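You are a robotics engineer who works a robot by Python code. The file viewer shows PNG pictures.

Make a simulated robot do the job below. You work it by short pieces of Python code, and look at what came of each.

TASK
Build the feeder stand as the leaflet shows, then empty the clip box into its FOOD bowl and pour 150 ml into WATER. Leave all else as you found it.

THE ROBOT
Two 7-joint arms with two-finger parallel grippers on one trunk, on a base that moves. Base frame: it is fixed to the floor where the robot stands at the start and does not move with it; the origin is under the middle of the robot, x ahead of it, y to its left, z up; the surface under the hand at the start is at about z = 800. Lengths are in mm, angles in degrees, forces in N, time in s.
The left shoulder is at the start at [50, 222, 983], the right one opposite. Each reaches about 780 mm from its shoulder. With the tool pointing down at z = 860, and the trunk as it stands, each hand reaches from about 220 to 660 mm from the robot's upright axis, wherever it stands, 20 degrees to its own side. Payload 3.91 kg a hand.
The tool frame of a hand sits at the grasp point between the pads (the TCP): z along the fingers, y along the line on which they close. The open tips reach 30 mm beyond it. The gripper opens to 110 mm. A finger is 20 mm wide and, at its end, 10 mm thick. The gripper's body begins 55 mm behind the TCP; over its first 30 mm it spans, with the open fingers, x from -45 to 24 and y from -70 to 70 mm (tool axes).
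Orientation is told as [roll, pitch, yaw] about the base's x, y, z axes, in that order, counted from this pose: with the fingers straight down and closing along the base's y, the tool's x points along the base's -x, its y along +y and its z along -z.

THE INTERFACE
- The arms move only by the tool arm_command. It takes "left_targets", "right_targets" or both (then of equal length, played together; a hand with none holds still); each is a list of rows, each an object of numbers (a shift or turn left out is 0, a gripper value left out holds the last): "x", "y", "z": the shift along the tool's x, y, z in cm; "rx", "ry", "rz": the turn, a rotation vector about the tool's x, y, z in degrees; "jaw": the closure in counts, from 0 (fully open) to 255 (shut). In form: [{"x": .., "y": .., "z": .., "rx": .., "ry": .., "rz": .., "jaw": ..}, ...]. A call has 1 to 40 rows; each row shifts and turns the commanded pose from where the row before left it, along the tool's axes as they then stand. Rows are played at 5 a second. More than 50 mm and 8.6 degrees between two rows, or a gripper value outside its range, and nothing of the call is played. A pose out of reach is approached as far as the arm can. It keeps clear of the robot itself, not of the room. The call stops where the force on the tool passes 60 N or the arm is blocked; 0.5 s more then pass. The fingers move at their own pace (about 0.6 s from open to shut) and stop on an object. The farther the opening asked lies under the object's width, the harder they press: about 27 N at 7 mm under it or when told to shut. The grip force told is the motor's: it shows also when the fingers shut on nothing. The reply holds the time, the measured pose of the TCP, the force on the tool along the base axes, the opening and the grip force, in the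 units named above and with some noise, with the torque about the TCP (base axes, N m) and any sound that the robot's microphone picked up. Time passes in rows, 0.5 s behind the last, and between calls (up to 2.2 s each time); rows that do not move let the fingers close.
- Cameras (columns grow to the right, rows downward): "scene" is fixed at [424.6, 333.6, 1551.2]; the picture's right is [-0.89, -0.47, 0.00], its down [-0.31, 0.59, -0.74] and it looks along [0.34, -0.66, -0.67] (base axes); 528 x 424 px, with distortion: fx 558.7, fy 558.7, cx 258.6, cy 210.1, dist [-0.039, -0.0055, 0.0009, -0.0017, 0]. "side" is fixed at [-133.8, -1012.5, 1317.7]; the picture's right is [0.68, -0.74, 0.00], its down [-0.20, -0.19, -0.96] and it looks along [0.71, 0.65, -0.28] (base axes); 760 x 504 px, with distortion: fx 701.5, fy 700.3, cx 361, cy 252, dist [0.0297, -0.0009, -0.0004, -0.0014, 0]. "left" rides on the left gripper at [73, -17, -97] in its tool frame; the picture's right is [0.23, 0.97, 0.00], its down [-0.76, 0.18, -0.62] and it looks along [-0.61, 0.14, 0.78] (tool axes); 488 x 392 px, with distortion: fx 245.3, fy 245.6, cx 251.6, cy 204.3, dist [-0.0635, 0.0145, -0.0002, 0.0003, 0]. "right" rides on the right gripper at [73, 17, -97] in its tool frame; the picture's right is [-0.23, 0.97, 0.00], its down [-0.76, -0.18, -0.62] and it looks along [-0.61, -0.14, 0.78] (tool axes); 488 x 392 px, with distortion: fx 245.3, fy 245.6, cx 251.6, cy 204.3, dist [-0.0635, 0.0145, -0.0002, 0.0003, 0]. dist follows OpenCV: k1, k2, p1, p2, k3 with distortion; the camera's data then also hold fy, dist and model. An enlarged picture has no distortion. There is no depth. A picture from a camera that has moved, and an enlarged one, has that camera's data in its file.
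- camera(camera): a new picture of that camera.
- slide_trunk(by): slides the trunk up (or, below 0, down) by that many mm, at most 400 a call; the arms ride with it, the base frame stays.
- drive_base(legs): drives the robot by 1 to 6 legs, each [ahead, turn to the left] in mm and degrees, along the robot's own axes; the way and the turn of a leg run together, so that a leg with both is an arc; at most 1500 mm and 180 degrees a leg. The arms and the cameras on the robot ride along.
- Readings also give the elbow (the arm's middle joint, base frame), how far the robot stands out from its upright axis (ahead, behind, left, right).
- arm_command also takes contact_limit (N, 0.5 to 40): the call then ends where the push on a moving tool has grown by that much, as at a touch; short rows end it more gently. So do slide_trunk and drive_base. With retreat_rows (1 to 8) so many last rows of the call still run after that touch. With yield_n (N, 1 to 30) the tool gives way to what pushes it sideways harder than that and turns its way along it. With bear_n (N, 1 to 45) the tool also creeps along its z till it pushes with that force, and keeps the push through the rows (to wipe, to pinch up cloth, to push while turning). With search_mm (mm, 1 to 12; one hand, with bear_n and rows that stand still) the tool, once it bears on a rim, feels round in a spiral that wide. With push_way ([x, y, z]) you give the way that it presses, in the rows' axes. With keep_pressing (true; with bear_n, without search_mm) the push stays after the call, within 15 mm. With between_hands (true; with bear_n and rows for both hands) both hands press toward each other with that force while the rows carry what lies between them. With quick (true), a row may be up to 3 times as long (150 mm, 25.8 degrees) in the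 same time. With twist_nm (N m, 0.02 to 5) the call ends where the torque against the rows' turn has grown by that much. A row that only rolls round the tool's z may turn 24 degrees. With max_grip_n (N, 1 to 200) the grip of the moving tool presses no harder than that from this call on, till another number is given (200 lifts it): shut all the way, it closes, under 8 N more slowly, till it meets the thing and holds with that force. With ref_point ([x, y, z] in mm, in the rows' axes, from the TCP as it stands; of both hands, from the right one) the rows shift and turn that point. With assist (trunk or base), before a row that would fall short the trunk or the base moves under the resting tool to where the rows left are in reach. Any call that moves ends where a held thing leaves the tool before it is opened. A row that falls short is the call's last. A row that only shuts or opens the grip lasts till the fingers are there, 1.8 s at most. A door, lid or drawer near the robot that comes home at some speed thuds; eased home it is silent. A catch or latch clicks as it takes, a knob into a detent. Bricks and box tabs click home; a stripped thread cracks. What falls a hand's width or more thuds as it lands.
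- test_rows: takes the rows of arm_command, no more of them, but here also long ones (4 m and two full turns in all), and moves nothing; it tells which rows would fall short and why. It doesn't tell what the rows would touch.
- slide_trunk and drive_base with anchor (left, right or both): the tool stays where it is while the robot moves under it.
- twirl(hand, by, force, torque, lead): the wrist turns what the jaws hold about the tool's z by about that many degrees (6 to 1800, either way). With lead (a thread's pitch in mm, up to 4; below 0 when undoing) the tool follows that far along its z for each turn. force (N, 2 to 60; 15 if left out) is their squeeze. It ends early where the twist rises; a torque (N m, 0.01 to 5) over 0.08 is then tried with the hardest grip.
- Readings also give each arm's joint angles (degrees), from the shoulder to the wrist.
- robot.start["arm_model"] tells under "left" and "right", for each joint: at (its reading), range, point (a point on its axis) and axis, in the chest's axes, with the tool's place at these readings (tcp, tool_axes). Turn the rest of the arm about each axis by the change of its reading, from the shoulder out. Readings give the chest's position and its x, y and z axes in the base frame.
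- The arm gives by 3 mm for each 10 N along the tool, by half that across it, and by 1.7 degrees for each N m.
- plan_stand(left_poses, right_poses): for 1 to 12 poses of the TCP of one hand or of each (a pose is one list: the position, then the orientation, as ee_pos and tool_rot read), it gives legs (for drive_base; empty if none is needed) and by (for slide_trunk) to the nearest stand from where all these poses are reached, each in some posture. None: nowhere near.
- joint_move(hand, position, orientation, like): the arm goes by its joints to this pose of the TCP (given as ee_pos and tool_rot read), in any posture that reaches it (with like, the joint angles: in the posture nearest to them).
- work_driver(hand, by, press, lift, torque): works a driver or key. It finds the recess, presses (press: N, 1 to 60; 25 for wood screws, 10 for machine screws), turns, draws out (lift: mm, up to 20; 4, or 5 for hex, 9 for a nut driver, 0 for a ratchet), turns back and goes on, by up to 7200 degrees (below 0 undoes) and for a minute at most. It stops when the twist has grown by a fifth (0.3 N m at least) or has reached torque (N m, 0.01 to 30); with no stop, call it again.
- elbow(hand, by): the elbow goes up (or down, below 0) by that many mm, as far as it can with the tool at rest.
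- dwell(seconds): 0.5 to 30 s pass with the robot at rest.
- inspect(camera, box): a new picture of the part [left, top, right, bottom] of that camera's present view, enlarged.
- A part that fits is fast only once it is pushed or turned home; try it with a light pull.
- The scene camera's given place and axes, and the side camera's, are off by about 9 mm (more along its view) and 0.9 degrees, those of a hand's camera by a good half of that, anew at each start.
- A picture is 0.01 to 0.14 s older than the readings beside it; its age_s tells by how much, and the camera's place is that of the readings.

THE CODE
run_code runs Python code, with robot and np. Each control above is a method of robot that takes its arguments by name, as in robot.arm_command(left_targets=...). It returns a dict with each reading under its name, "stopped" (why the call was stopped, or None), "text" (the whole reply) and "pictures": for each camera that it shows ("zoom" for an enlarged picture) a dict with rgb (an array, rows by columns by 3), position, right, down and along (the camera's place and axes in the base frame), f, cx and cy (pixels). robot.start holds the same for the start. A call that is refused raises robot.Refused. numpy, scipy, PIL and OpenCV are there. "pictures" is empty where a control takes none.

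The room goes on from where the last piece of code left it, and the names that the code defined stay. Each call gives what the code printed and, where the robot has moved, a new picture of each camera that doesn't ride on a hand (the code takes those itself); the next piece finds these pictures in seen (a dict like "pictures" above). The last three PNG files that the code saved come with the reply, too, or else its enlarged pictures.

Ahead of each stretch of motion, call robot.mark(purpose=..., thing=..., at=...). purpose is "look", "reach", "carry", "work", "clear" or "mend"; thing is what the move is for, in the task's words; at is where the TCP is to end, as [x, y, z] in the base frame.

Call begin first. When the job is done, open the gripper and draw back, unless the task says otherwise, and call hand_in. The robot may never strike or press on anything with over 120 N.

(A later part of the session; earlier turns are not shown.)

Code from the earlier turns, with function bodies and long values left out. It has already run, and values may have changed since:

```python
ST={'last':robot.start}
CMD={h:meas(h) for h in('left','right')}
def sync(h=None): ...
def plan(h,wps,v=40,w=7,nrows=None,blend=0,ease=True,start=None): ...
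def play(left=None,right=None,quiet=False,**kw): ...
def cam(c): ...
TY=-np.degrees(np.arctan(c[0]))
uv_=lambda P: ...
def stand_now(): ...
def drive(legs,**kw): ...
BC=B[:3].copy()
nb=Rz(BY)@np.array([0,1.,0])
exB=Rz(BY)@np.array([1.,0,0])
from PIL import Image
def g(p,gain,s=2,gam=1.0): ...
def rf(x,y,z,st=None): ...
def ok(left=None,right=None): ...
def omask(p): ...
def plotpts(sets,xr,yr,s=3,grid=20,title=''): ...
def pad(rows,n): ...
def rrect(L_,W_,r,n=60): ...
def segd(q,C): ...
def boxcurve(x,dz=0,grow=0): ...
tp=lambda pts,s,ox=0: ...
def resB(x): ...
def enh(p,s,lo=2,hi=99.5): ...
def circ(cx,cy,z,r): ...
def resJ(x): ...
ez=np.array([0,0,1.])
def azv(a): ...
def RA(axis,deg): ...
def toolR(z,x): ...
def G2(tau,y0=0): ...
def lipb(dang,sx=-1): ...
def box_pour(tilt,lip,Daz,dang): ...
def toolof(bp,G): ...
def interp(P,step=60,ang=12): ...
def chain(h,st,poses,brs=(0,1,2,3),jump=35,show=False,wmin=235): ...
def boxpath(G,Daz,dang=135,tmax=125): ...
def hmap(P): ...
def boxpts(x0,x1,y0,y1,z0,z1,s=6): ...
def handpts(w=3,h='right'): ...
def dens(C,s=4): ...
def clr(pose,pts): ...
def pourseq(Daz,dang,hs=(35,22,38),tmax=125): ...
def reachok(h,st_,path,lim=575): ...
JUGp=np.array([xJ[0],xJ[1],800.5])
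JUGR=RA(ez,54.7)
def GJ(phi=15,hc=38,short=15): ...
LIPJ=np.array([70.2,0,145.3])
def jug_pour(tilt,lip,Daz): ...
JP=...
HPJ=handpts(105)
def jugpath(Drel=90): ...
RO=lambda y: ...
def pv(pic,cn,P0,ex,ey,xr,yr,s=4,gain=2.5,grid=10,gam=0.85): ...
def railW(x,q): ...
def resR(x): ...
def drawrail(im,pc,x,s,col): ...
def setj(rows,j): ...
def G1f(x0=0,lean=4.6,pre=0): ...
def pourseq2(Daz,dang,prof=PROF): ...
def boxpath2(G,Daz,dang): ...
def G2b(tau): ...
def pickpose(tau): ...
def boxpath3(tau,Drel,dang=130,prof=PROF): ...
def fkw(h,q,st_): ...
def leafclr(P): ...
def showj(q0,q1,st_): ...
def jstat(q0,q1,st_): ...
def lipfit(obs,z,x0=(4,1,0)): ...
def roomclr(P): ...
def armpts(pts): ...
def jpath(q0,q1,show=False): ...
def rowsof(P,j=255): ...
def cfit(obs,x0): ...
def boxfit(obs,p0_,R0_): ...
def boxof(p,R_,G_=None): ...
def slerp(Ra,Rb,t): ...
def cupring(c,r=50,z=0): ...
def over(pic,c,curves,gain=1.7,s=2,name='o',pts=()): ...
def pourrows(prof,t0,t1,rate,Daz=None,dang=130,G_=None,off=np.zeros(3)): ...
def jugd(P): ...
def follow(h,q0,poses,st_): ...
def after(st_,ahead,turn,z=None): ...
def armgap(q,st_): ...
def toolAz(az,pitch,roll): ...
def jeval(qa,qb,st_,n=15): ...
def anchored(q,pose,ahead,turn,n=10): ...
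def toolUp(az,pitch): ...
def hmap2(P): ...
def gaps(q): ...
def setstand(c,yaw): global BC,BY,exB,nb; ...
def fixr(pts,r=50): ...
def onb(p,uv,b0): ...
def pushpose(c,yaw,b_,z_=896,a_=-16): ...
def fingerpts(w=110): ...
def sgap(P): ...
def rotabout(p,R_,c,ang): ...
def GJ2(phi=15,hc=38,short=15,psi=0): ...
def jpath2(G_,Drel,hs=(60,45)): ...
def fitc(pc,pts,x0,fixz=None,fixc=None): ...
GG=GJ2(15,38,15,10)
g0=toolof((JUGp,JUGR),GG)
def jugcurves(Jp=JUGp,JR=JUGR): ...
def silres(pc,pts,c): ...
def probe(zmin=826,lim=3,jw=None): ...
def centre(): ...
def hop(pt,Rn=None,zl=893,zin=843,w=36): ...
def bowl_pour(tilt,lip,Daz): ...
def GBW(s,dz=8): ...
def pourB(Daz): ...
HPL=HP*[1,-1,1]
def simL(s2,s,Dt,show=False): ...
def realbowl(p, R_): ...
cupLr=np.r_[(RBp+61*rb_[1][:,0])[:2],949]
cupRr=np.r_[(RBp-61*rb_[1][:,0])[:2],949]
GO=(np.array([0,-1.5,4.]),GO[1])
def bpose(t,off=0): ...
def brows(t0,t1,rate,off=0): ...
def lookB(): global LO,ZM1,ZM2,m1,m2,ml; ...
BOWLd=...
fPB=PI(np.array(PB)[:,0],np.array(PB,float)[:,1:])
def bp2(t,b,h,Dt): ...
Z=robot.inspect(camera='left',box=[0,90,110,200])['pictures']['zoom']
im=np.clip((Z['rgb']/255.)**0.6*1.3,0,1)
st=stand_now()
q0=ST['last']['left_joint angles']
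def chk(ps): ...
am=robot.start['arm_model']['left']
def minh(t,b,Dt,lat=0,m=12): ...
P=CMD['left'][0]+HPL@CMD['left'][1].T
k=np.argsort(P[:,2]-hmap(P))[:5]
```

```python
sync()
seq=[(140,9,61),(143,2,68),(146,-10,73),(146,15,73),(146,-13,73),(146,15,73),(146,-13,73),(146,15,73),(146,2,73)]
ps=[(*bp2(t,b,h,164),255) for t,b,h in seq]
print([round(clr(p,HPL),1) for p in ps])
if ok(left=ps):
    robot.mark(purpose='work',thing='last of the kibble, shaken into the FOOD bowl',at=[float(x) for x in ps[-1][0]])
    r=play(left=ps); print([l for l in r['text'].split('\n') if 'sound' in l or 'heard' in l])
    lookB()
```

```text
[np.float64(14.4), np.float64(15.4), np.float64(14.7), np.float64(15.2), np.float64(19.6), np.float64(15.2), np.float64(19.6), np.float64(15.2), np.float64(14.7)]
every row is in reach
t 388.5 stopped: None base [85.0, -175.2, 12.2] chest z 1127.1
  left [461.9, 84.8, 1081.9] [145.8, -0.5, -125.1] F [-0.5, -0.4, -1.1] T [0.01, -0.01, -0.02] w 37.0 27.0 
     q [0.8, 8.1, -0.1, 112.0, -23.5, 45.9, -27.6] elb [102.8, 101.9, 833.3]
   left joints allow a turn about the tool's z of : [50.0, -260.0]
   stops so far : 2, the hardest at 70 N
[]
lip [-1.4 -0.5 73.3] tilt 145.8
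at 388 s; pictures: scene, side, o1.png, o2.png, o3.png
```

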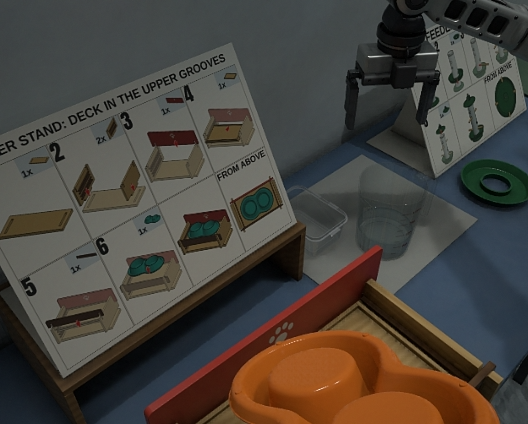

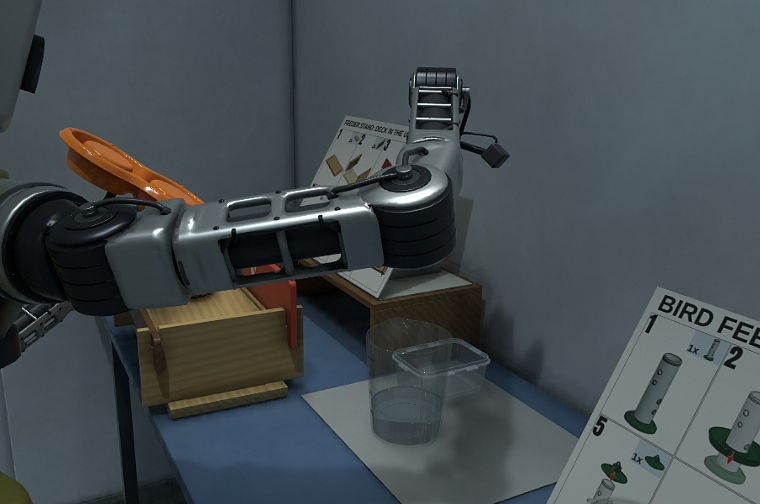

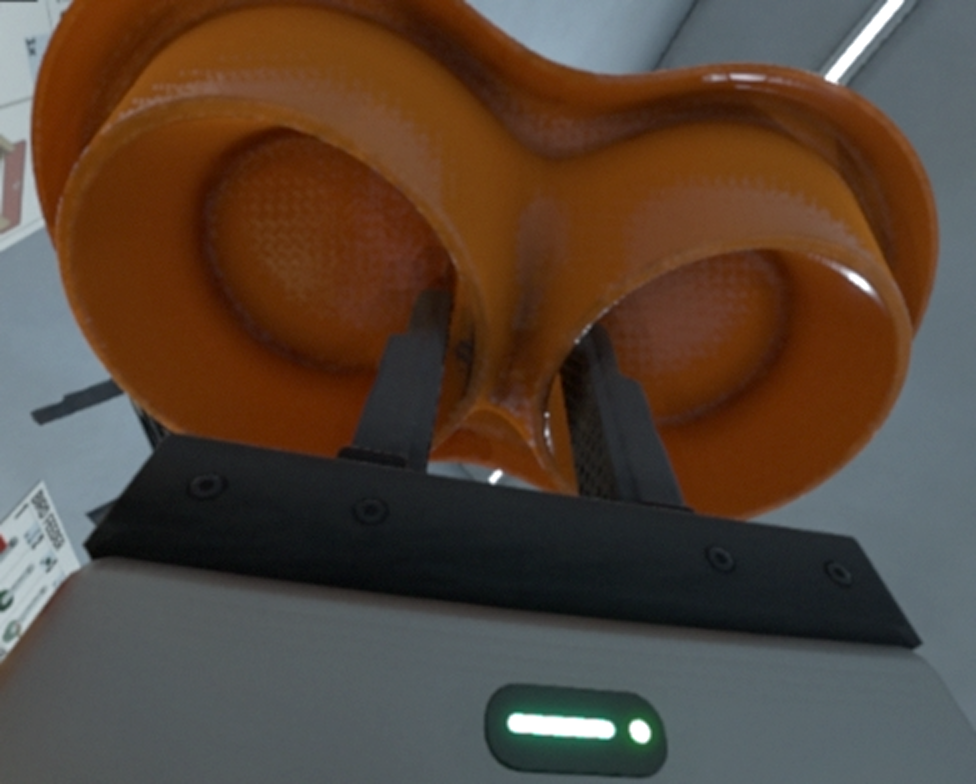

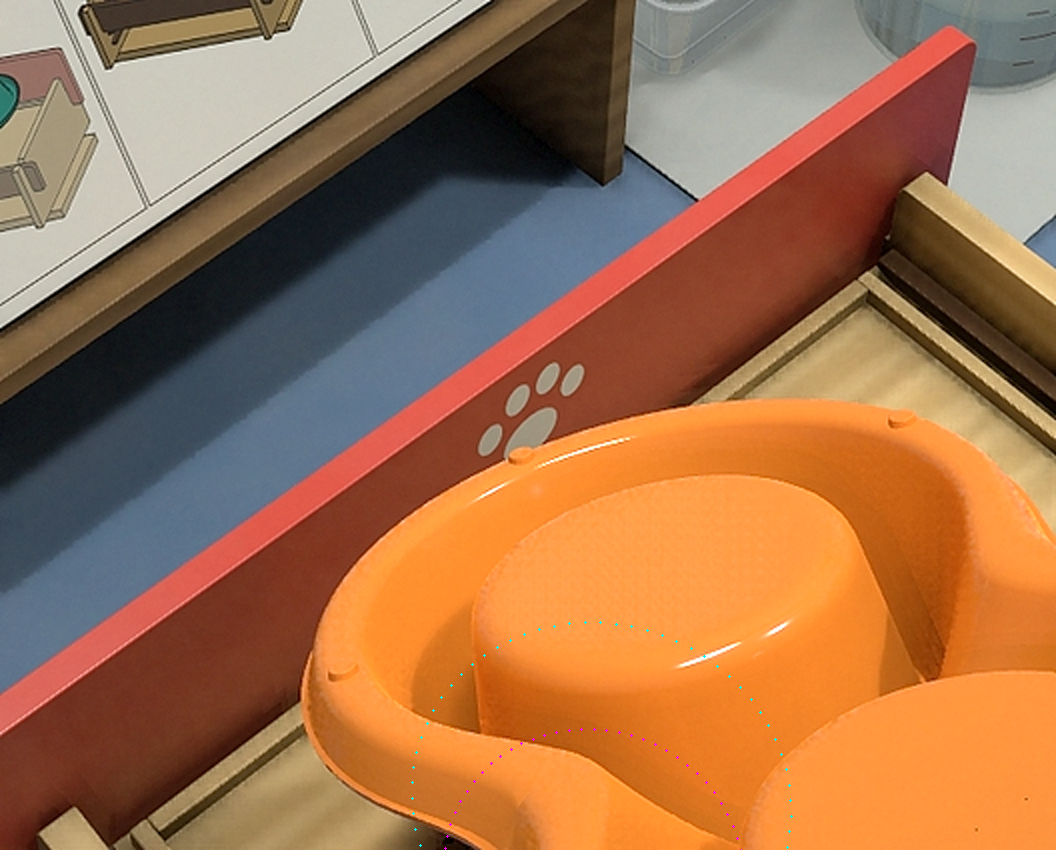

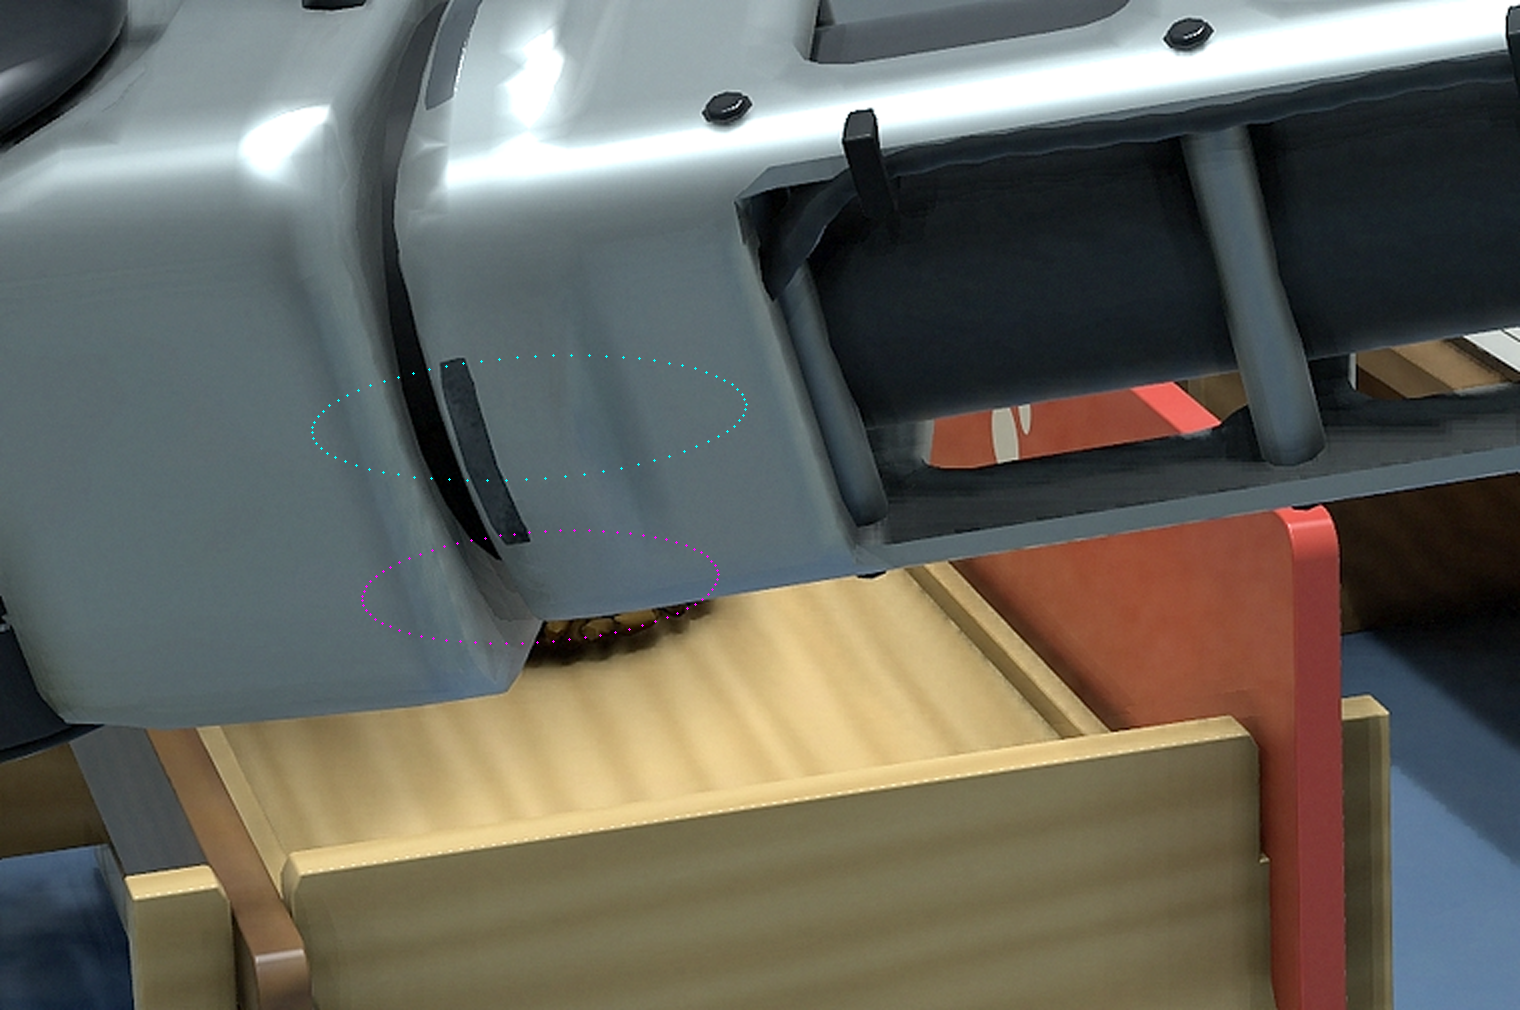

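```python
sync(); st=stand_now(); q0=ST['last']['left_joint angles']
def show(h,ps,st,q0,G=None,pts=None,every=2):
    fo=follow(h,q0,[p[:2] for p in ps],st)
    for i,(p,(q,ap)) in enumerate(zip(ps,fo)):
        if i%every==0 or i==len(ps)-1:
            s=f"{i} {uv_(p[0]).round(0)} q {q.round(0)} hand {clr(p,HPL):.0f} arm {roomclr(armpts(ap))} elb {uv_(ap[3]).round(0)}"
            if G is not None:
                b=boxof(p[0],p[1],G); s+=f" obj {roomclr(b[0]+pts@b[1].T)}"
            print(s)
    return fo
for Dt in (150,):
    Rl=bp2(0,0,0,Dt)[1]
    wp=[bp2(125,8,75,160),bp2(100,15,90,155),bp2(65,5,120,Dt),(rf(330,365,1090),Rl)]
    ps=plan('left',[(p,R_,255) for p,R_ in wp],v=40,w=8,blend=1.0)
    fo=show('left',ps,st,q0,GO,BOWLd); ok(left=ps); print(len(ps))
```

```text
0 [ 415.  231. 1088.] q [  2.  12.  -2. 114. -25.  41. -24.] hand 23 arm [600, 397, 999, -18, 999] elb [ 58. 148. 837.] obj [396, 245, 999, 74, 999]
2 [ 441.  226. 1112.] q [  9.  30.  -9. 120. -30.  23. -10.] hand 58 arm [606, 437, 999, 18, 999] elb [ 39. 236. 874.] obj [387, 233, 999, 63, 999]
4 [ 470.  217. 1134.] q [ 29.  52. -29. 121. -30.   8.   7.] hand 100 arm [596, 465, 999, 115, 999] elb [ 38. 333. 970.] obj [377, 228, 999, 57, 999]
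6 [ 497.  206. 1152.] q [ 79.  64. -75. 119. -26.   3.  25.] hand 130 arm [575, 483, 999, 248, 999] elb [  54.  378. 1104.] obj [368, 229, 999, 57, 999]
8 [ 520.  193. 1162.] q [ 122.   55. -116.  113.  -24.    8.   40.] hand 156 arm [547, 491, 999, 262, 999] elb [  79.  364. 1217.] obj [357, 233, 999, 63, 999]
10 [ 526.  190. 1168.] q [ 138.   45. -129.  105.  -23.   22.   49.] hand 182 arm [524, 519, 999, 262, 999] elb [  96.  332. 1284.] obj [360, 251, 999, 77, 999]
12 [ 468.  221. 1153.] q [ 151.   47. -140.  108.  -27.   37.   54.] hand 189 arm [560, 723, 999, 262, 999] elb [  56.  319. 1306.] obj [425, 316, 999, 86, 999]
14 [ 400.  257. 1135.] q [ 162.   50. -150.  110.  -34.   52.   56.] hand 172 arm [598, 723, 999, 262, 999] elb [  15.  311. 1310.] obj [499, 384, 999, 108, 999]
16 [ 333.  293. 1117.] q [ 171.   52. -159.  112.  -40.   66.   56.] hand 284 arm [630, 723, 999, 262, 999] elb [ -16.  302. 1309.] obj [573, 450, 999, 145, 999]
18 [ 265.  329. 1099.] q [ 180.   54. -169.  114.  -49.   78.   54.] hand 268 arm [659, 723, 999, 262, 999] elb [ -42.  294. 1306.] obj [648, 514, 999, 228, 999]
20 [ 229.  348. 1090.] q [ 184.   54. -175.  115.  -54.   82.   52.] hand 260 arm [673, 723, 999, 262, 999] elb [ -53.  289. 1305.] obj [688, 548, 999, 236, 999]
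every row is in reach
21
at 388 s; pictures: scene, side
```

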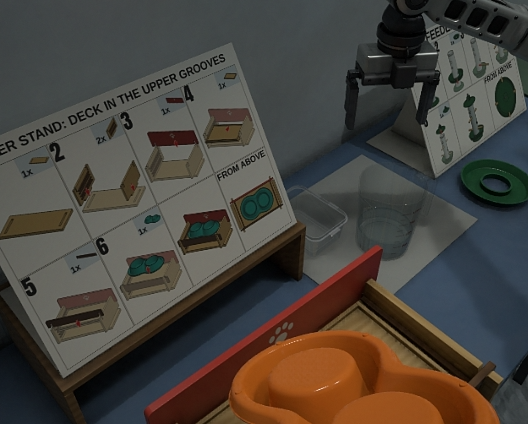

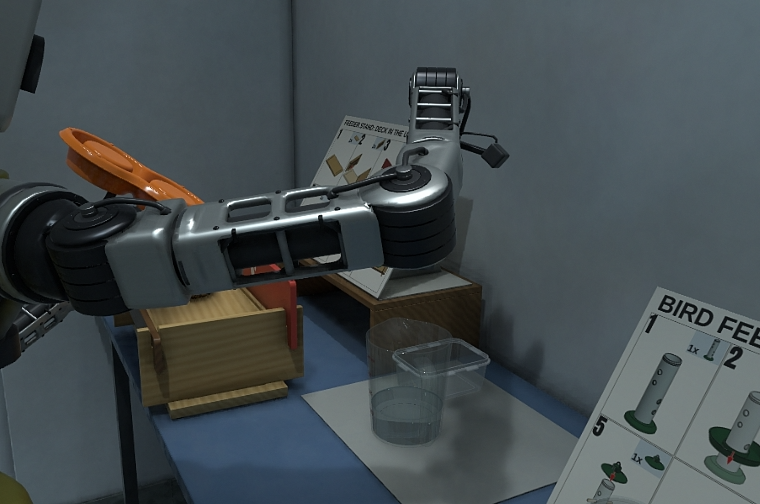

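```python
print([(t,np.round(fPB(t),0)) for t in (0,20,40,60,80,100,120)])
def via(wp,v=40,w=8,blend=1.0):
    ps=plan('left',[(p,R_,255) for p,R_ in wp],v=v,w=w,blend=blend); show('left',ps,st,q0,GO,BOWLd,every=3); return ps
for name,wp in {'a':[bp2(125,10,60,158),bp2(100,20,45,150),bp2(65,25,55,150),bp2(30,20,80,150),(rf(400,330,1070),bp2(0,0,0,150)[1])],
                'b':[bp2(125,10,65,164),bp2(100,15,55,164),bp2(65,15,70,170),(rf(400,330,1060),bp2(0,0,0,180)[1])],
                'c':[bp2(125,10,65,160),bp2(100,15,55,150),bp2(65,15,70,140),(rf(400,330,1060),bp2(0,0,0,125)[1])]}.items():
    print(name); globals()['ps_'+name]=via(wp)
```

```text
[(0, array([  13., -185.])), (20, array([13.,  0.])), (40, array([13., 72.])), (60, array([13., 74.])), (80, array([13., 50.])), (100, array([21., 33.])), (120, array([15., 30.]))]
a
0 [ 415.  231. 1085.] q [  2.  12.  -2. 113. -25.  42. -25.] hand 20 arm [599, 394, 999, -18, 999] elb [ 59. 147. 836.] obj [396, 243, 999, 71, 999]
3 [ 456.  223. 1099.] q [ 13.  36. -14. 117. -31.  23.  -5.] hand 53 arm [597, 432, 999, 40, 999] elb [ 38. 266. 896.] obj [380, 216, 999, 42, 999]
6 [ 500.  205. 1104.] q [ 50.  57. -50. 114. -36.  13.  21.] hand 79 arm [566, 442, 999, 141, 999] elb [  59.  360. 1024.] obj [360, 196, 999, 12, 999]
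9 [ 541.  181. 1106.] q [ 108.   52. -107.  109.  -52.   11.   60.] hand 106 arm [520, 440, 999, 219, 999] elb [ 111.  370. 1183.] obj [339, 186, 999, 2, 999]
12 [ 574.  163. 1100.] q [ 124.   34. -119.   96.  -51.   29.   74.] hand 78 arm [457, 434, 999, 241, 999] elb [ 173.  323. 1262.] obj [319, 179, 999, 4, 999]
15 [ 583.  159. 1088.] q [ 126.   19. -121.   81.  -47.   52.   75.] hand 66 arm [399, 396, 999, 262, 999] elb [ 224.  275. 1287.] obj [318, 179, 999, 19, 999]
18 [ 497.  220. 1082.] q [ 133.   32. -127.   92.  -49.   61.   73.] hand 134 arm [461, 461, 999, 262, 999] elb [ 160.  306. 1298.] obj [409, 267, 999, 56, 999]
21 [ 403.  287. 1076.] q [ 142.   45. -134.  101.  -54.   73.   68.] hand 114 arm [528, 723, 999, 262, 999] elb [  88.  328. 1292.] obj [509, 362, 999, 83, 999]
24 [ 317.  348. 1071.] q [ 150.   56. -142.  105.  -61.   85.   62.] hand 189 arm [588, 589, 999, 262, 999] elb [  25.  338. 1271.] obj [600, 449, 999, 214, 999]
25 [ 307.  355. 1070.] q [ 151.   58. -143.  105.  -62.   86.   61.] hand 240 arm [595, 595, 999, 262, 999] elb [  18.  339. 1268.] obj [610, 458, 999, 216, 999]
b
0 [ 415.  230. 1086.] q [  1.  11.  -2. 114. -26.  41. -25.] hand 21 arm [600, 397, 999, -19, 999] elb [ 58. 144. 836.] obj [396, 243, 999, 71, 999]
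3 [ 456.  218. 1106.] q [ 13.  39. -17. 123. -32.   9.  -6.] hand 65 arm [607, 449, 999, 47, 999] elb [ 30. 273. 902.] obj [382, 219, 999, 43, 999]
6 [ 501.  206. 1115.] q [ 72.  63. -74. 125.  -9. -14.   1.] hand 94 arm [584, 473, 999, 229, 999] elb [  56.  375. 1084.] obj [373, 208, 999, 19, 999]
9 [ 543.  199. 1120.] q [ 123.   48. -119.  116.   43.  -20.  -19.] hand 125 arm [534, 470, 999, 262, 999] elb [ 111.  354. 1236.] obj [349, 213, 999, 21, 999]
12 [ 488.  239. 1105.] q [ 148.   43. -141.  114.  111.  -26.  -72.] hand 130 arm [552, 537, 999, 262, 999] elb [  77.  317. 1308.] obj [414, 288, 999, 41, 999]
15 [ 398.  296. 1083.] q [ 153.   51. -144.  111.  122.  -56.  -85.] hand 119 arm [580, 577, 999, 262, 999] elb [  37.  326. 1295.] obj [512, 372, 999, 93, 999]
18 [ 316.  349. 1062.] q [ 156.   52. -153.  106.  122.  -77.  -91.] hand 182 arm [593, 588, 999, 262, 999] elb [  24.  325. 1293.] obj [607, 452, 999, 202, 999]
19 [ 307.  355. 1060.] q [ 156.   52. -154.  106.  122.  -79.  -92.] hand 230 arm [594, 588, 999, 262, 999] elb [  23.  325. 1293.] obj [617, 460, 999, 206, 999]
c
0 [ 415.  231. 1086.] q [  2.  12.  -2. 113. -25.  41. -25.] hand 21 arm [599, 395, 999, -18, 999] elb [ 59. 146. 836.] obj [396, 244, 999, 72, 999]
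3 [ 455.  222. 1106.] q [ 14.  38. -15. 119. -31.  20.  -4.] hand 59 arm [600, 439, 999, 44, 999] elb [ 36. 271. 899.] obj [381, 220, 999, 45, 999]
6 [ 494.  207. 1114.] q [ 51.  59. -50. 115. -34.  14.  21.] hand 90 arm [570, 452, 999, 150, 999] elb [  55.  363. 1031.] obj [365, 207, 999, 22, 999]
9 [ 528.  181. 1120.] q [ 94.  55. -87. 107. -49.  25.  51.] hand 118 arm [522, 448, 999, 226, 999] elb [ 105.  376. 1141.] obj [347, 201, 999, 18, 999]
12 [ 500.  202. 1111.] q [108.  53. -95. 101. -53.  49.  57.] hand 163 arm [516, 496, 999, 262, 999] elb [ 108.  370. 1185.] obj [384, 245, 999, 18, 999]
15 [ 418.  267. 1089.] q [116.  59. -99. 102. -58.  74.  52.] hand 145 arm [554, 549, 999, 262, 999] elb [  67.  370. 1197.] obj [472, 330, 999, 83, 999]
18 [ 336.  332. 1068.] q [ 121.   65. -104.  104.  -69.   94.   45.] hand 197 arm [585, 582, 999, 262, 999] elb [  35.  369. 1197.] obj [561, 409, 999, 195, 999]
20 [ 307.  355. 1060.] q [ 123.   67. -106.  106.  -75.  100.   42.] hand 230 arm [596, 590, 999, 262, 999] elb [  23.  368. 1194.] obj [592, 437, 999, 206, 999]
at 388 s; pictures: none, as the robot has not moved
```

```python
ps=via([bp2(125,10,70,160),bp2(100,15,68,150),bp2(65,10,95,140),(rf(385,345,1075),bp2(0,0,0,128)[1])])
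if ok(left=ps):
    robot.mark(purpose='clear',thing='emptied spare bowl, away from the feeder stand',at=[float(x) for x in ps[-1][0]])
    r=play(left=ps)
    cur=[(cupring(cupLr,49.5),(0,255,255)),(cupring(cupRr,49.5),(0,255,255))]
    ZM1=robot.inspect(camera='scene',box=[130,230,500,424])['pictures']['zoom']; m1=over(ZM1,'scene',cur,name='o2',gain=1.7,s=2)
```

```text
0 [ 415.  231. 1087.] q [  2.  12.  -2. 114. -25.  41. -25.] hand 22 arm [599, 396, 999, -18, 999] elb [ 59. 147. 836.] obj [396, 244, 999, 73, 999]
3 [ 455.  222. 1112.] q [ 14.  38. -15. 119. -30.  18.  -4.] hand 66 arm [600, 443, 999, 47, 999] elb [ 37. 275. 903.] obj [381, 224, 999, 52, 999]
6 [ 494.  207. 1128.] q [ 55.  60. -52. 115. -33.  14.  22.] hand 104 arm [571, 460, 999, 163, 999] elb [  56.  366. 1042.] obj [366, 215, 999, 36, 999]
9 [ 525.  183. 1141.] q [ 98.  55. -88. 107. -47.  26.  52.] hand 139 arm [525, 463, 999, 245, 999] elb [ 102.  375. 1153.] obj [350, 216, 999, 41, 999]
12 [ 494.  205. 1134.] q [111.  53. -95. 101. -51.  51.  58.] hand 183 arm [523, 516, 999, 262, 999] elb [ 102.  368. 1195.] obj [390, 264, 999, 42, 999]
15 [ 406.  271. 1109.] q [119.  61. -99. 102. -57.  77.  54.] hand 145 arm [567, 626, 999, 262, 999] elb [  56.  369. 1203.] obj [486, 355, 999, 105, 999]
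18 [ 318.  337. 1084.] q [ 125.   68. -104.  105.  -68.   97.   47.] hand 252 arm [604, 636, 999, 262, 999] elb [  19.  367. 1197.] obj [582, 438, 999, 211, 999]
20 [ 287.  360. 1075.] q [ 126.   70. -106.  107.  -74.  103.   43.] hand 245 arm [616, 645, 999, 262, 999] elb [   6.  366. 1192.] obj [616, 469, 999, 221, 999]
every row is in reach
t 393.0 stopped: None base [85.0, -175.2, 12.2] chest z 1125.2
  left [388.2, 246.1, 1073.7] [0.2, 0.5, -161.4] F [0.1, -0.1, -1.0] T [0.0, 0.01, -0.03] w 36.9 26.5 
     q [118.2, 71.5, -96.7, 107.2, -75.4, 105.8, 43.8] elb [130.9, 348.1, 1177.1]
   left joints allow a turn about the tool's z of : [210.0, -130.0]
   stops so far : 2, the hardest at 70 N
at 393 s; pictures: scene, side, o2.png
```

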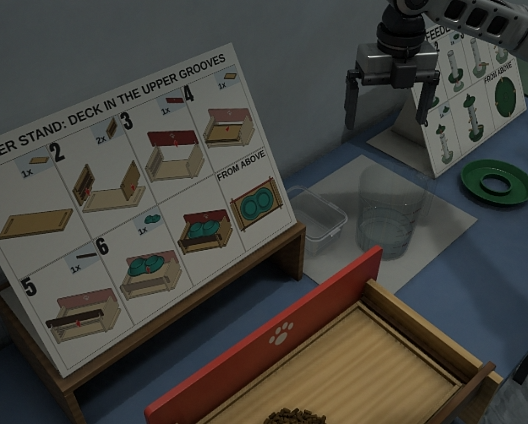

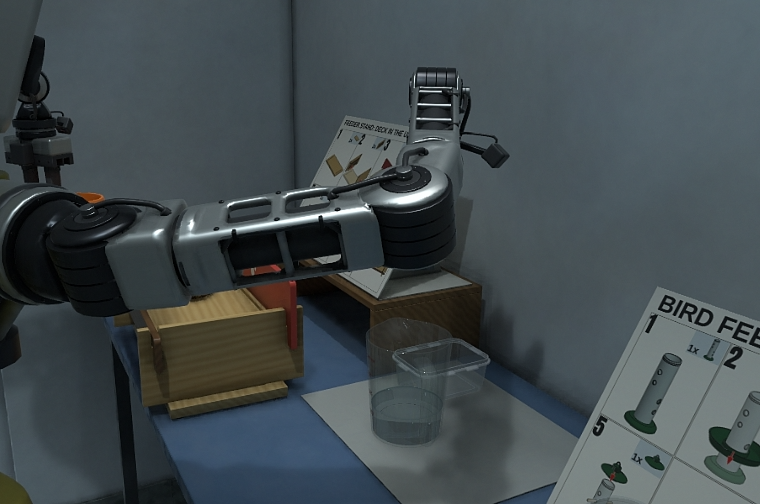

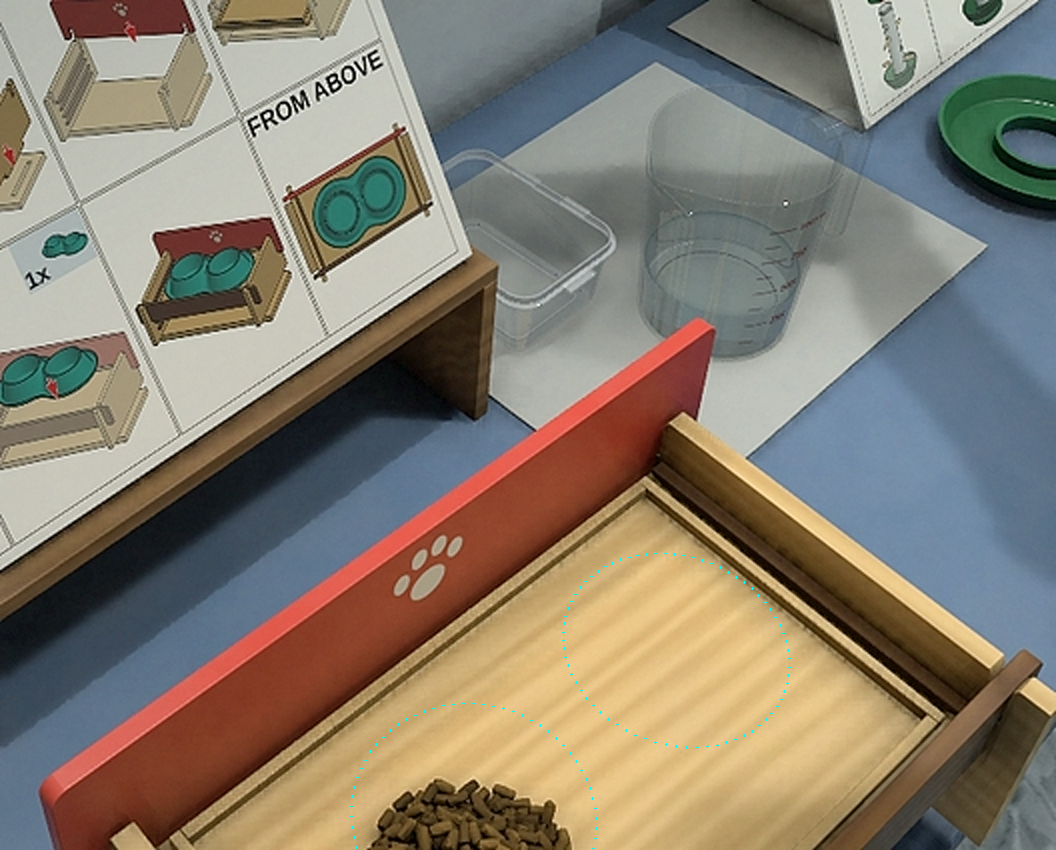

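```python
def zoom(c,box,name,gain=1.5,gam=0.85,s=1):
    Z=robot.inspect(camera=c,box=box)['pictures']['zoom']
    im=np.clip((Z['rgb']/255.)**gam*gain,0,1); I=Image.fromarray((im*255).astype('uint8')); I=I.resize((I.width*s,I.height*s),Image.LANCZOS); I.save(f'/tmp/{name}.png'); return Z
Za=zoom('scene',[215,165,303,245],'z1',s=2)
Zj0=zoom('scene',[345,185,433,265],'z2',s=2)
Zs0=zoom('side',[350,310,470,455],'z3',s=1)
print(Za['rgb'].shape,Zs0['rgb'].shape)
```

```text
(425, 528, 3) (505, 760, 3)
at 393 s; pictures: z1.png, z2.png, z3.png
```

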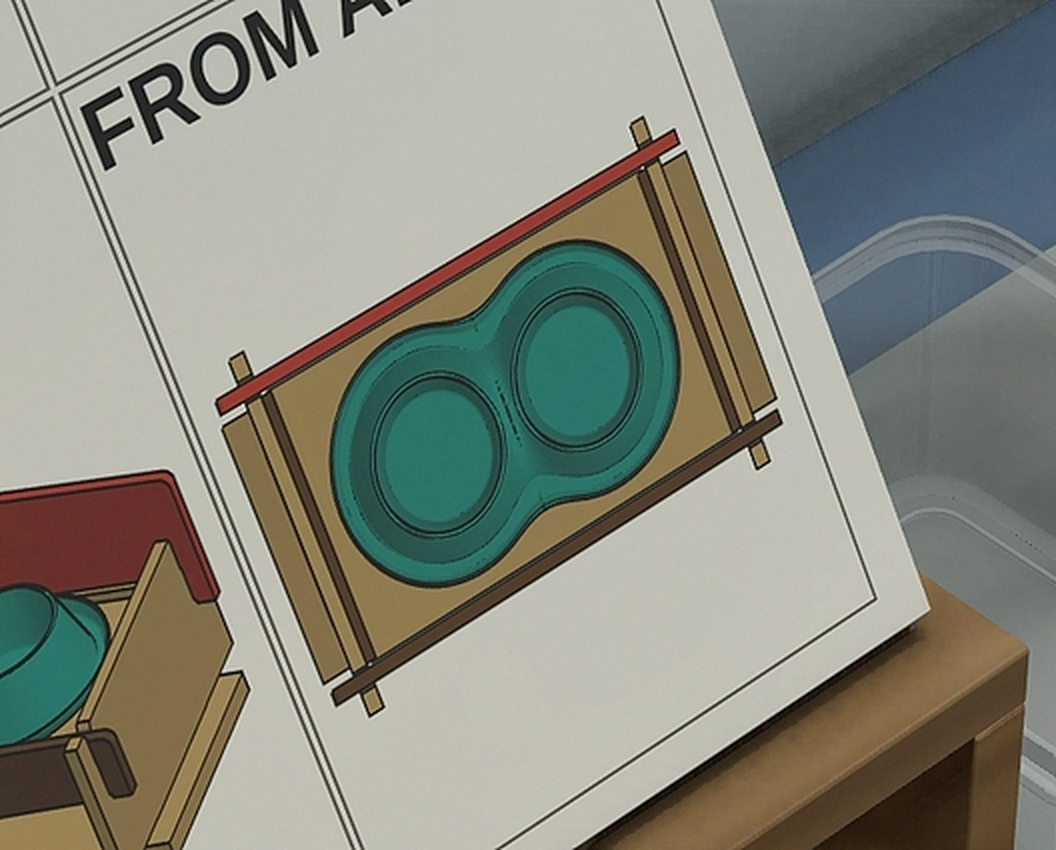

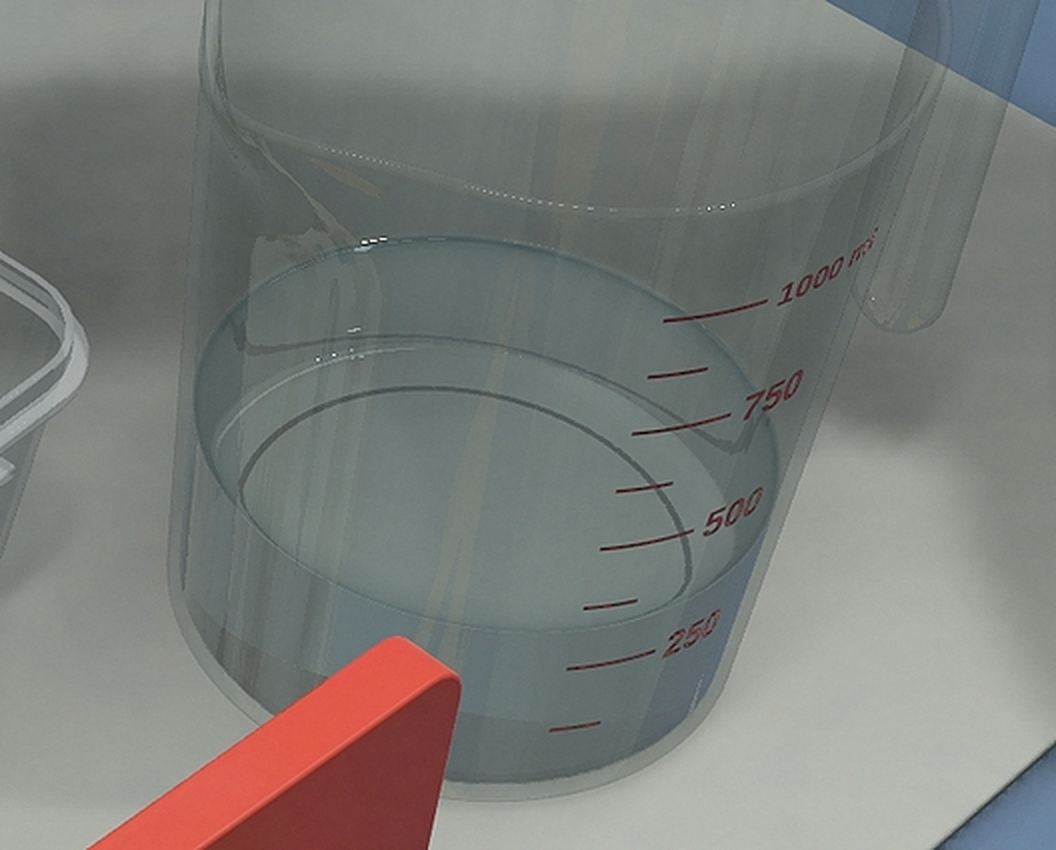

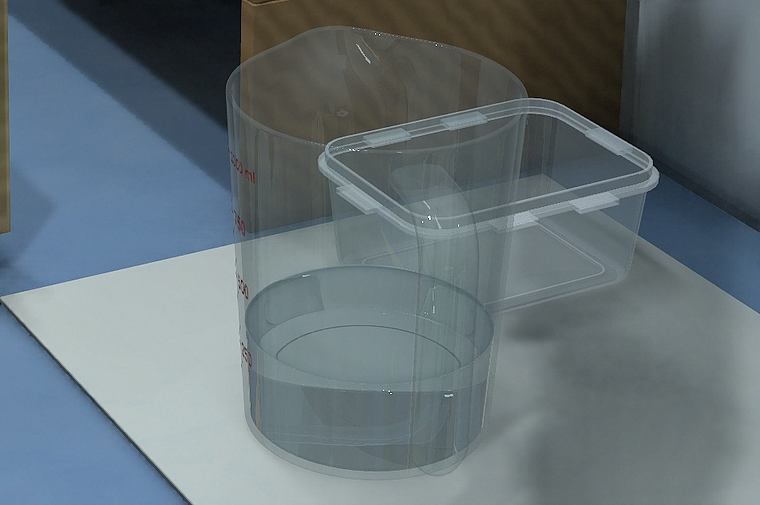

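```python
cupR=cupRr.copy(); cupL=cupLr.copy()
print(JUGp,uv_(JUGp),JUGR.round(3),LIPJ,GG, uv_(cupRr), uv_(cupLr))
print(JP.min(0),JP.max(0),len(JP),HPJ.min(0),HPJ.max(0))
st=stand_now()
s1=after(st,-200,50); s2=after(s1,-160,-20)
for s in (st,s1,s2): print(uv_([s[0],s[1],0])[:2].round(0),round(s[2]-TY,1))
for a,t in ((-350,30),(-340,35),(-330,40)):
    s=after(st,a,t); print(a,t,uv_([s[0],s[1],0])[:2].round(0),round(s[2]-TY,1),'r shoulder',uv_(rf(50,-222,0,s))[:2].round(0))
print('r shoulder tgt',uv_(rf(50,-222,0,s2))[:2].round(0))
```

```text
[ 572.6 -446.5  800.5] [ 687.7 -233.3  800.5] [[ 0.6 -0.8  0. ]
 [ 0.8  0.6  0. ]
 [ 0.   0.   1. ]] [ 70.2   0.  145.3] (array([-2.5, 14.3, 41.9]), array([[ 0. , -1. ,  0.2],
       [-0.3, -0.2, -1. ],
       [ 1. ,  0. , -0.3]])) [491.5  82.9 949. ] [497.6 204.7 949. ]
[-59.4 -59.4   0. ] [ 70.2  59.4 145.3] 2665 [ -57.9  -76.5 -232. ] [95.  76.5 30. ]
[ 138. -134.] 31.4
[  30. -296.] 81.4
[ -20. -447.] 61.4
-350 30 [-101. -385.] 61.4 r shoulder [ 118. -447.]
-340 35 [ -82. -387.] 66.4 r shoulder [ 141. -430.]
-330 40 [ -64. -387.] 71.4 r shoulder [ 162. -411.]
r shoulder tgt [ 199. -509.]
at 393 s; pictures: none, as the robot has not moved
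```

```python
sync(); st=stand_now(); qr=np.array(ST['last']['right_joint angles']); rgR=np.array(robot.start['arm_model']['right']['range'])
def ride(pose,s0,s1):
    Rz=RA(ez,s1[2]-s0[2]); return np.array([s1[0],s1[1],s1[3]])+Rz@(pose[0]-np.array([s0[0],s0[1],s0[3]])),Rz@pose[1]
def evalst(s,Drel=97,verbose=False,G_=GG):
    p0=ride(CMD['right'],st,s)
    jp=jpath2(G_,Drel,(54,34)); pre=jp[0]
    wp=[(pre[0]+[0,0,120]-20*pre[1][:,2],pre[1]),pre]+jp[1:]
    ps=plan('right',[(p,R_) for p,R_ in wp],v=45,w=8,ease=False,start=p0)
    fo=follow('right',qr,[p[:2] for p in ps],s)
    Q=np.array([f[0] for f in fo]); M=np.minimum(Q-rgR[:,0],rgR[:,1]-Q)
    rc=np.array([roomclr(armpts(f[1])) for f in fo])
    if verbose:
        for i in range(0,len(ps),2): print(i,uv_(ps[i][0]).round(0),Q[i].round(0),rc[i],'elb',uv_(fo[i][1][3]).round(0))
    return M.min(0).round(0),rc.min(0),np.abs(np.diff(Q,axis=0)).max().round(0)
print('here',evalst(st))
print('two legs',evalst(s2))
for a,t in ((-350,30),(-340,40),(-330,50),(-300,55),(-300,40),(-380,45),(-250,50),(-250,30)):
    s=after(st,a,t); print(a,t,uv_([s[0],s[1],0])[:2].round(0),round(s[2]-TY),evalst(s))
```

```text
here (array([ 63.,  27.,  10., -14.,  71., -32.,  69.]), array([218, 361, 182,  48, 289]), np.float64(15.0))
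two legs (array([63., 36., 23., 32., 73.,  0., 33.]), array([392, 467, 999,  50, 359]), np.float64(8.0))
-350 30 [-101. -385.] 61 (array([63., 54., 24., 32., 74.,  6., 31.]), array([411, 469, 999,  50, 424]), np.float64(11.0))
-340 40 [ -70. -395.] 71 (array([62., 59., 26., 22., 73., -4., 32.]), array([411, 460, 999,  51, 395]), np.float64(10.0))
-330 50 [ -39. -401.] 81 (array([ 62.,  42.,  20.,  12.,  73., -15.,  32.]), array([408, 445, 999,  46, 377]), np.float64(11.0))
-300 55 [ -11. -382.] 86 (array([ 61.,  29.,  15.,   3.,  72., -23.,  33.]), array([383, 435, 999,  47, 363]), np.float64(12.0))
-300 40 [ -46. -364.] 71 (array([ 62.,  52.,  24.,  14.,  73., -11.,  35.]), array([411, 449, 999,  51, 378]), np.float64(11.0))
-380 45 [ -80. -434.] 76 (array([62., 58., 26., 25., 73., -1., 29.]), array([411, 462, 999,  51, 401]), np.float64(10.0))
-250 50 [   4. -336.] 81 (array([ 61.,  29.,  14.,  -3.,  72., -28.,  38.]), array([365, 413, 999,  46, 354]), np.float64(13.0))
-250 30 [ -33. -313.] 61 (array([ 62.,  60.,  25.,  11.,  73., -11.,  39.]), array([404, 450, 999,  50, 371]), np.float64(12.0))
at 393 s; pictures: none, as the robot has not moved
```

```python
for a,t in ((-350,20),(-380,25),(-400,30),(-370,30),(-420,35),(-330,22),(-400,20)):
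    s=after(st,a,t); print(a,t,uv_([s[0],s[1],0])[:2].round(0),round(s[2]-TY),evalst(s))
La=cam('left'); Ra=cam('right')
Image.fromarray(np.hstack([g(La,1.6,2,0.8),g(Ra,1.6,2,0.8)])).save('/tmp/z1.png')
```

```text
-350 20 [-124. -365.] 51 (array([63., 42., 23., 40., 74.,  7., 28.]), array([411, 470, 999,  50, 460]), np.float64(12.0))
-380 25 [-134. -396.] 56 (array([63., 45., 23., 42., 74.,  7., 26.]), array([411, 470, 999,  50, 464]), np.float64(13.0))
-400 30 [-135. -421.] 61 (array([63., 49., 23., 42., 74.,  6., 26.]), array([411, 470, 999,  50, 462]), np.float64(13.0))
-370 30 [-115. -399.] 61 (array([63., 52., 24., 36., 74.,  6., 29.]), array([411, 470, 999,  50, 444]), np.float64(11.0))
-420 35 [-134. -446.] 66 (array([63., 52., 24., 42., 74.,  6., 25.]), array([411, 470, 999,  50, 458]), np.float64(12.0))
-330 22 [-104. -356.] 53 (array([63., 46., 23., 34., 74.,  7., 31.]), array([411, 470, 999,  50, 443]), np.float64(11.0))
-400 20 [-161. -398.] 51 (array([63., 35., 22., 31., 74.,  7., 22.]), array([411, 470, 999,  50, 502]), np.float64(17.0))
at 393 s; pictures: z1.png
```

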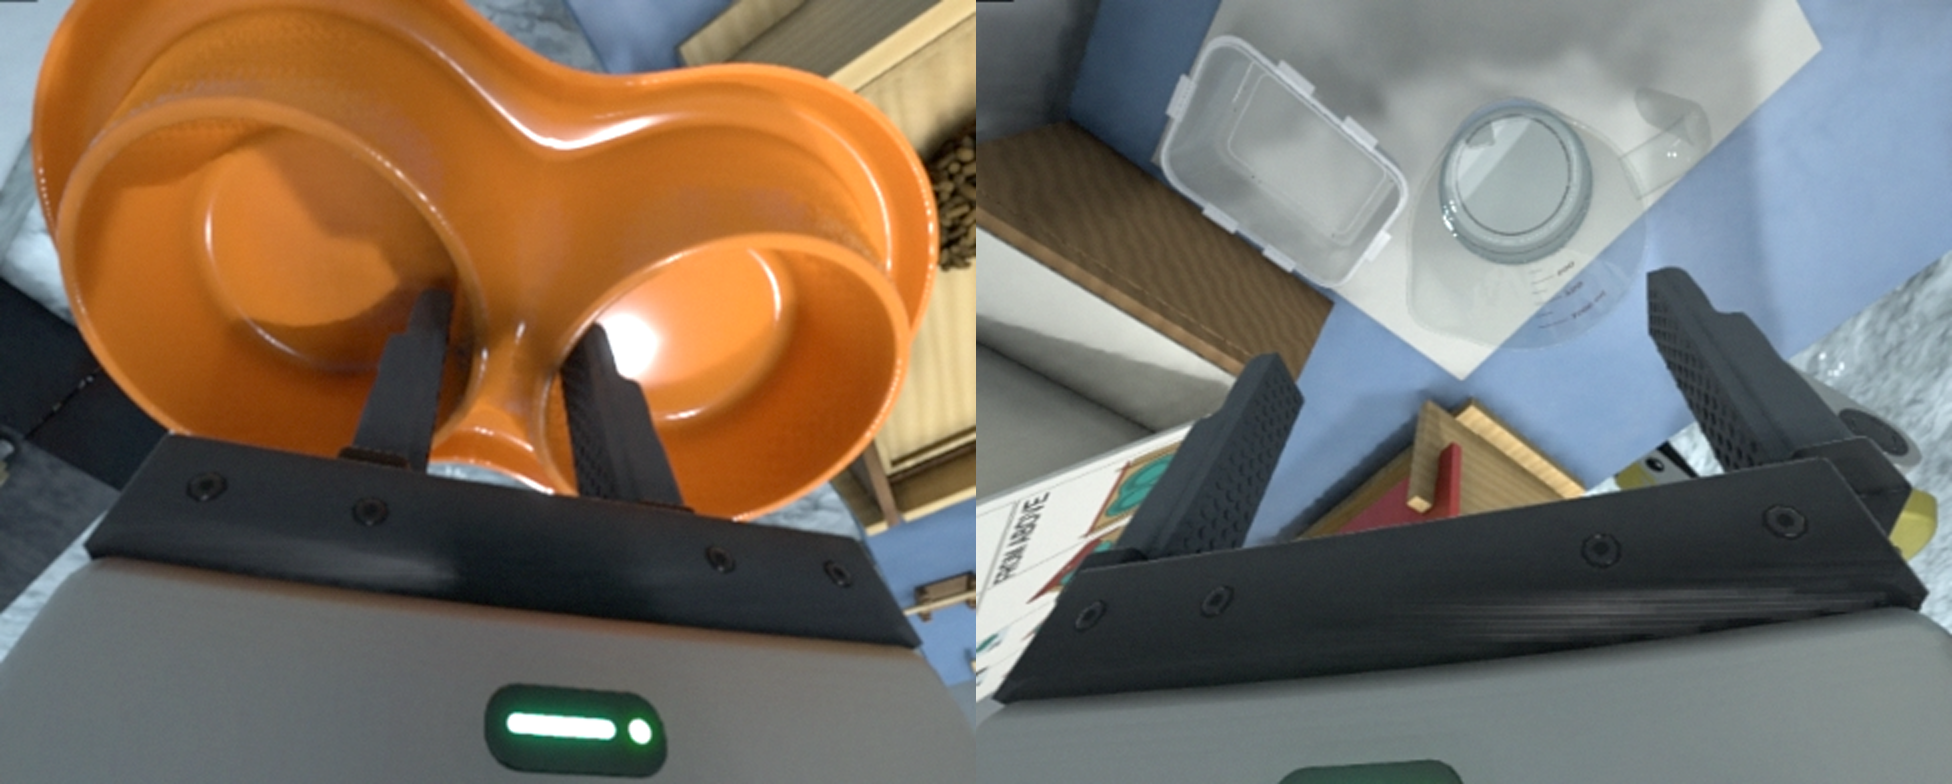

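```python
Zr=robot.inspect(camera='right',box=[200,30,380,190])['pictures']['zoom']
over(Zr,'right',jugcurves(),gain=1.6,s=2,name='o1',pts=[JUGp+JUGR@LIPJ])
sJ=after(st,-350,27); print(evalst(sJ,verbose=True))
```

```text
0 [ 464. -198. 1076.] [ 107.   64.  -87.   90.   90. -108.  -88.] [462 999 999 260 515] elb [ 402. -466. 1171.]
2 [ 486. -203. 1057.] [ 106.   66.  -91.   98.   75. -105.  -86.] [490 999 999 260 512] elb [ 402. -475. 1165.]
4 [ 508. -208. 1037.] [ 104.   67.  -96.  105.   58. -102.  -82.] [492 999 999 260 507] elb [ 403. -482. 1156.]
6 [ 530. -213. 1018.] [ 101.   68. -103.  109.   40. -101.  -77.] [491 999 999 260 501] elb [ 404. -483. 1146.]
8 [ 552. -218.  999.] [  96.   67. -110.  109.   21. -100.  -71.] [490 999 999 213 494] elb [ 405. -477. 1133.]
10 [ 568. -220.  929.] [  87.   63. -115.  101.   13.  -96.  -60.] [489 999 999 130 449] elb [ 405. -457. 1109.]
12 [ 604. -224.  861.] [  79.   58. -117.   86.   11.  -86.  -53.] [480 999 999  62 444] elb [ 402. -435. 1083.]
14 [ 673. -232.  860.] [  78.   56. -117.   70.   12.  -72.  -56.] [411 999 999  60 441] elb [ 401. -427. 1079.]
16 [ 673. -232.  949.] [  90.   63. -115.   81.   14.  -76.  -68.] [411 999 999 149 442] elb [ 406. -461. 1117.]
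18 [ 636. -206. 1001.] [  97.   65. -113.   92.   16.  -83.  -77.] [448 999 999 201 474] elb [ 405. -469. 1134.]
20 [ 564. -156. 1017.] [  99.   60. -113.  102.   18.  -91.  -83.] [489 999 999 220 499] elb [ 405. -444. 1144.]
22 [ 492. -106. 1032.] [ 101.   52. -112.  107.   23.  -98.  -88.] [495 999 999 240 631] elb [ 400. -403. 1157.]
24 [ 489.  -91. 1030.] [ 103.   45. -114.  101.   28. -100. -101.] [503 522 999 240 696] elb [ 392. -371. 1166.]
26 [ 488.  -76. 1027.] [ 103.   39. -117.   94.   33. -102. -114.] [515 477 999 236 728] elb [ 380. -340. 1172.]
28 [ 487.  -66. 1023.] [ 103.   33. -120.   87.   37. -104. -127.] [528 470 999 226 731] elb [ 366. -313. 1176.]
30 [ 487.  -56. 1033.] [ 104.   27. -123.   81.   40. -106. -142.] [543 472 999 226 759] elb [ 351. -291. 1182.]
(array([63., 50., 24., 34., 74.,  7., 30.]), array([411, 470, 999,  50, 441]), np.float64(11.0))
at 393 s; pictures: o1.png
```

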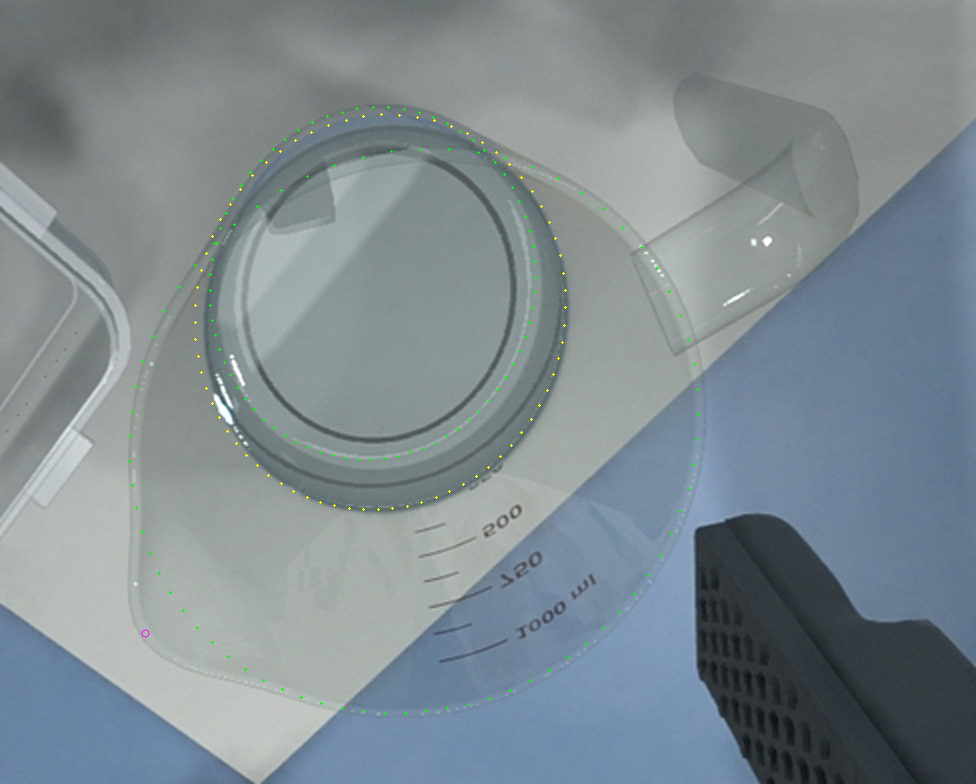

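```python
robot.mark(purpose='reach',thing='water jug',at=[float(x) for x in g0[0]])
r=drive([[-350,27]])
```

```text
t 395.4 stopped: None base [-223.6, -324.4, 39.4] chest z 1124.9
  left [-148.1, 188.3, 1073.1] [0.0, 0.7, -134.1] F [0.1, 0.3, -1.6] T [-0.04, 0.0, 0.02] w 36.9 26.6 
     q [118.1, 71.4, -96.5, 107.4, -75.7, 105.9, 44.0] elb [-428.2, 158.3, 1176.7]
  right [363.7, -328.9, 1085.7] [-0.2, -0.5, 153.0] F [-0.4, 0.3, -1.0] T [0.03, 0.02, -0.03] w 109.6 0.0 
     q [107.1, 62.3, -85.1, 85.8, 97.3, -110.2, -88.5] elb [231.8, -566.7, 1172.8]
   stops so far : 2, the hardest at 70 N
  stand uv [-104.4 -379.9] 58.6 stands out [520.0, 293.0, 561.0, 536.0]
at 395 s; pictures: scene, side
```

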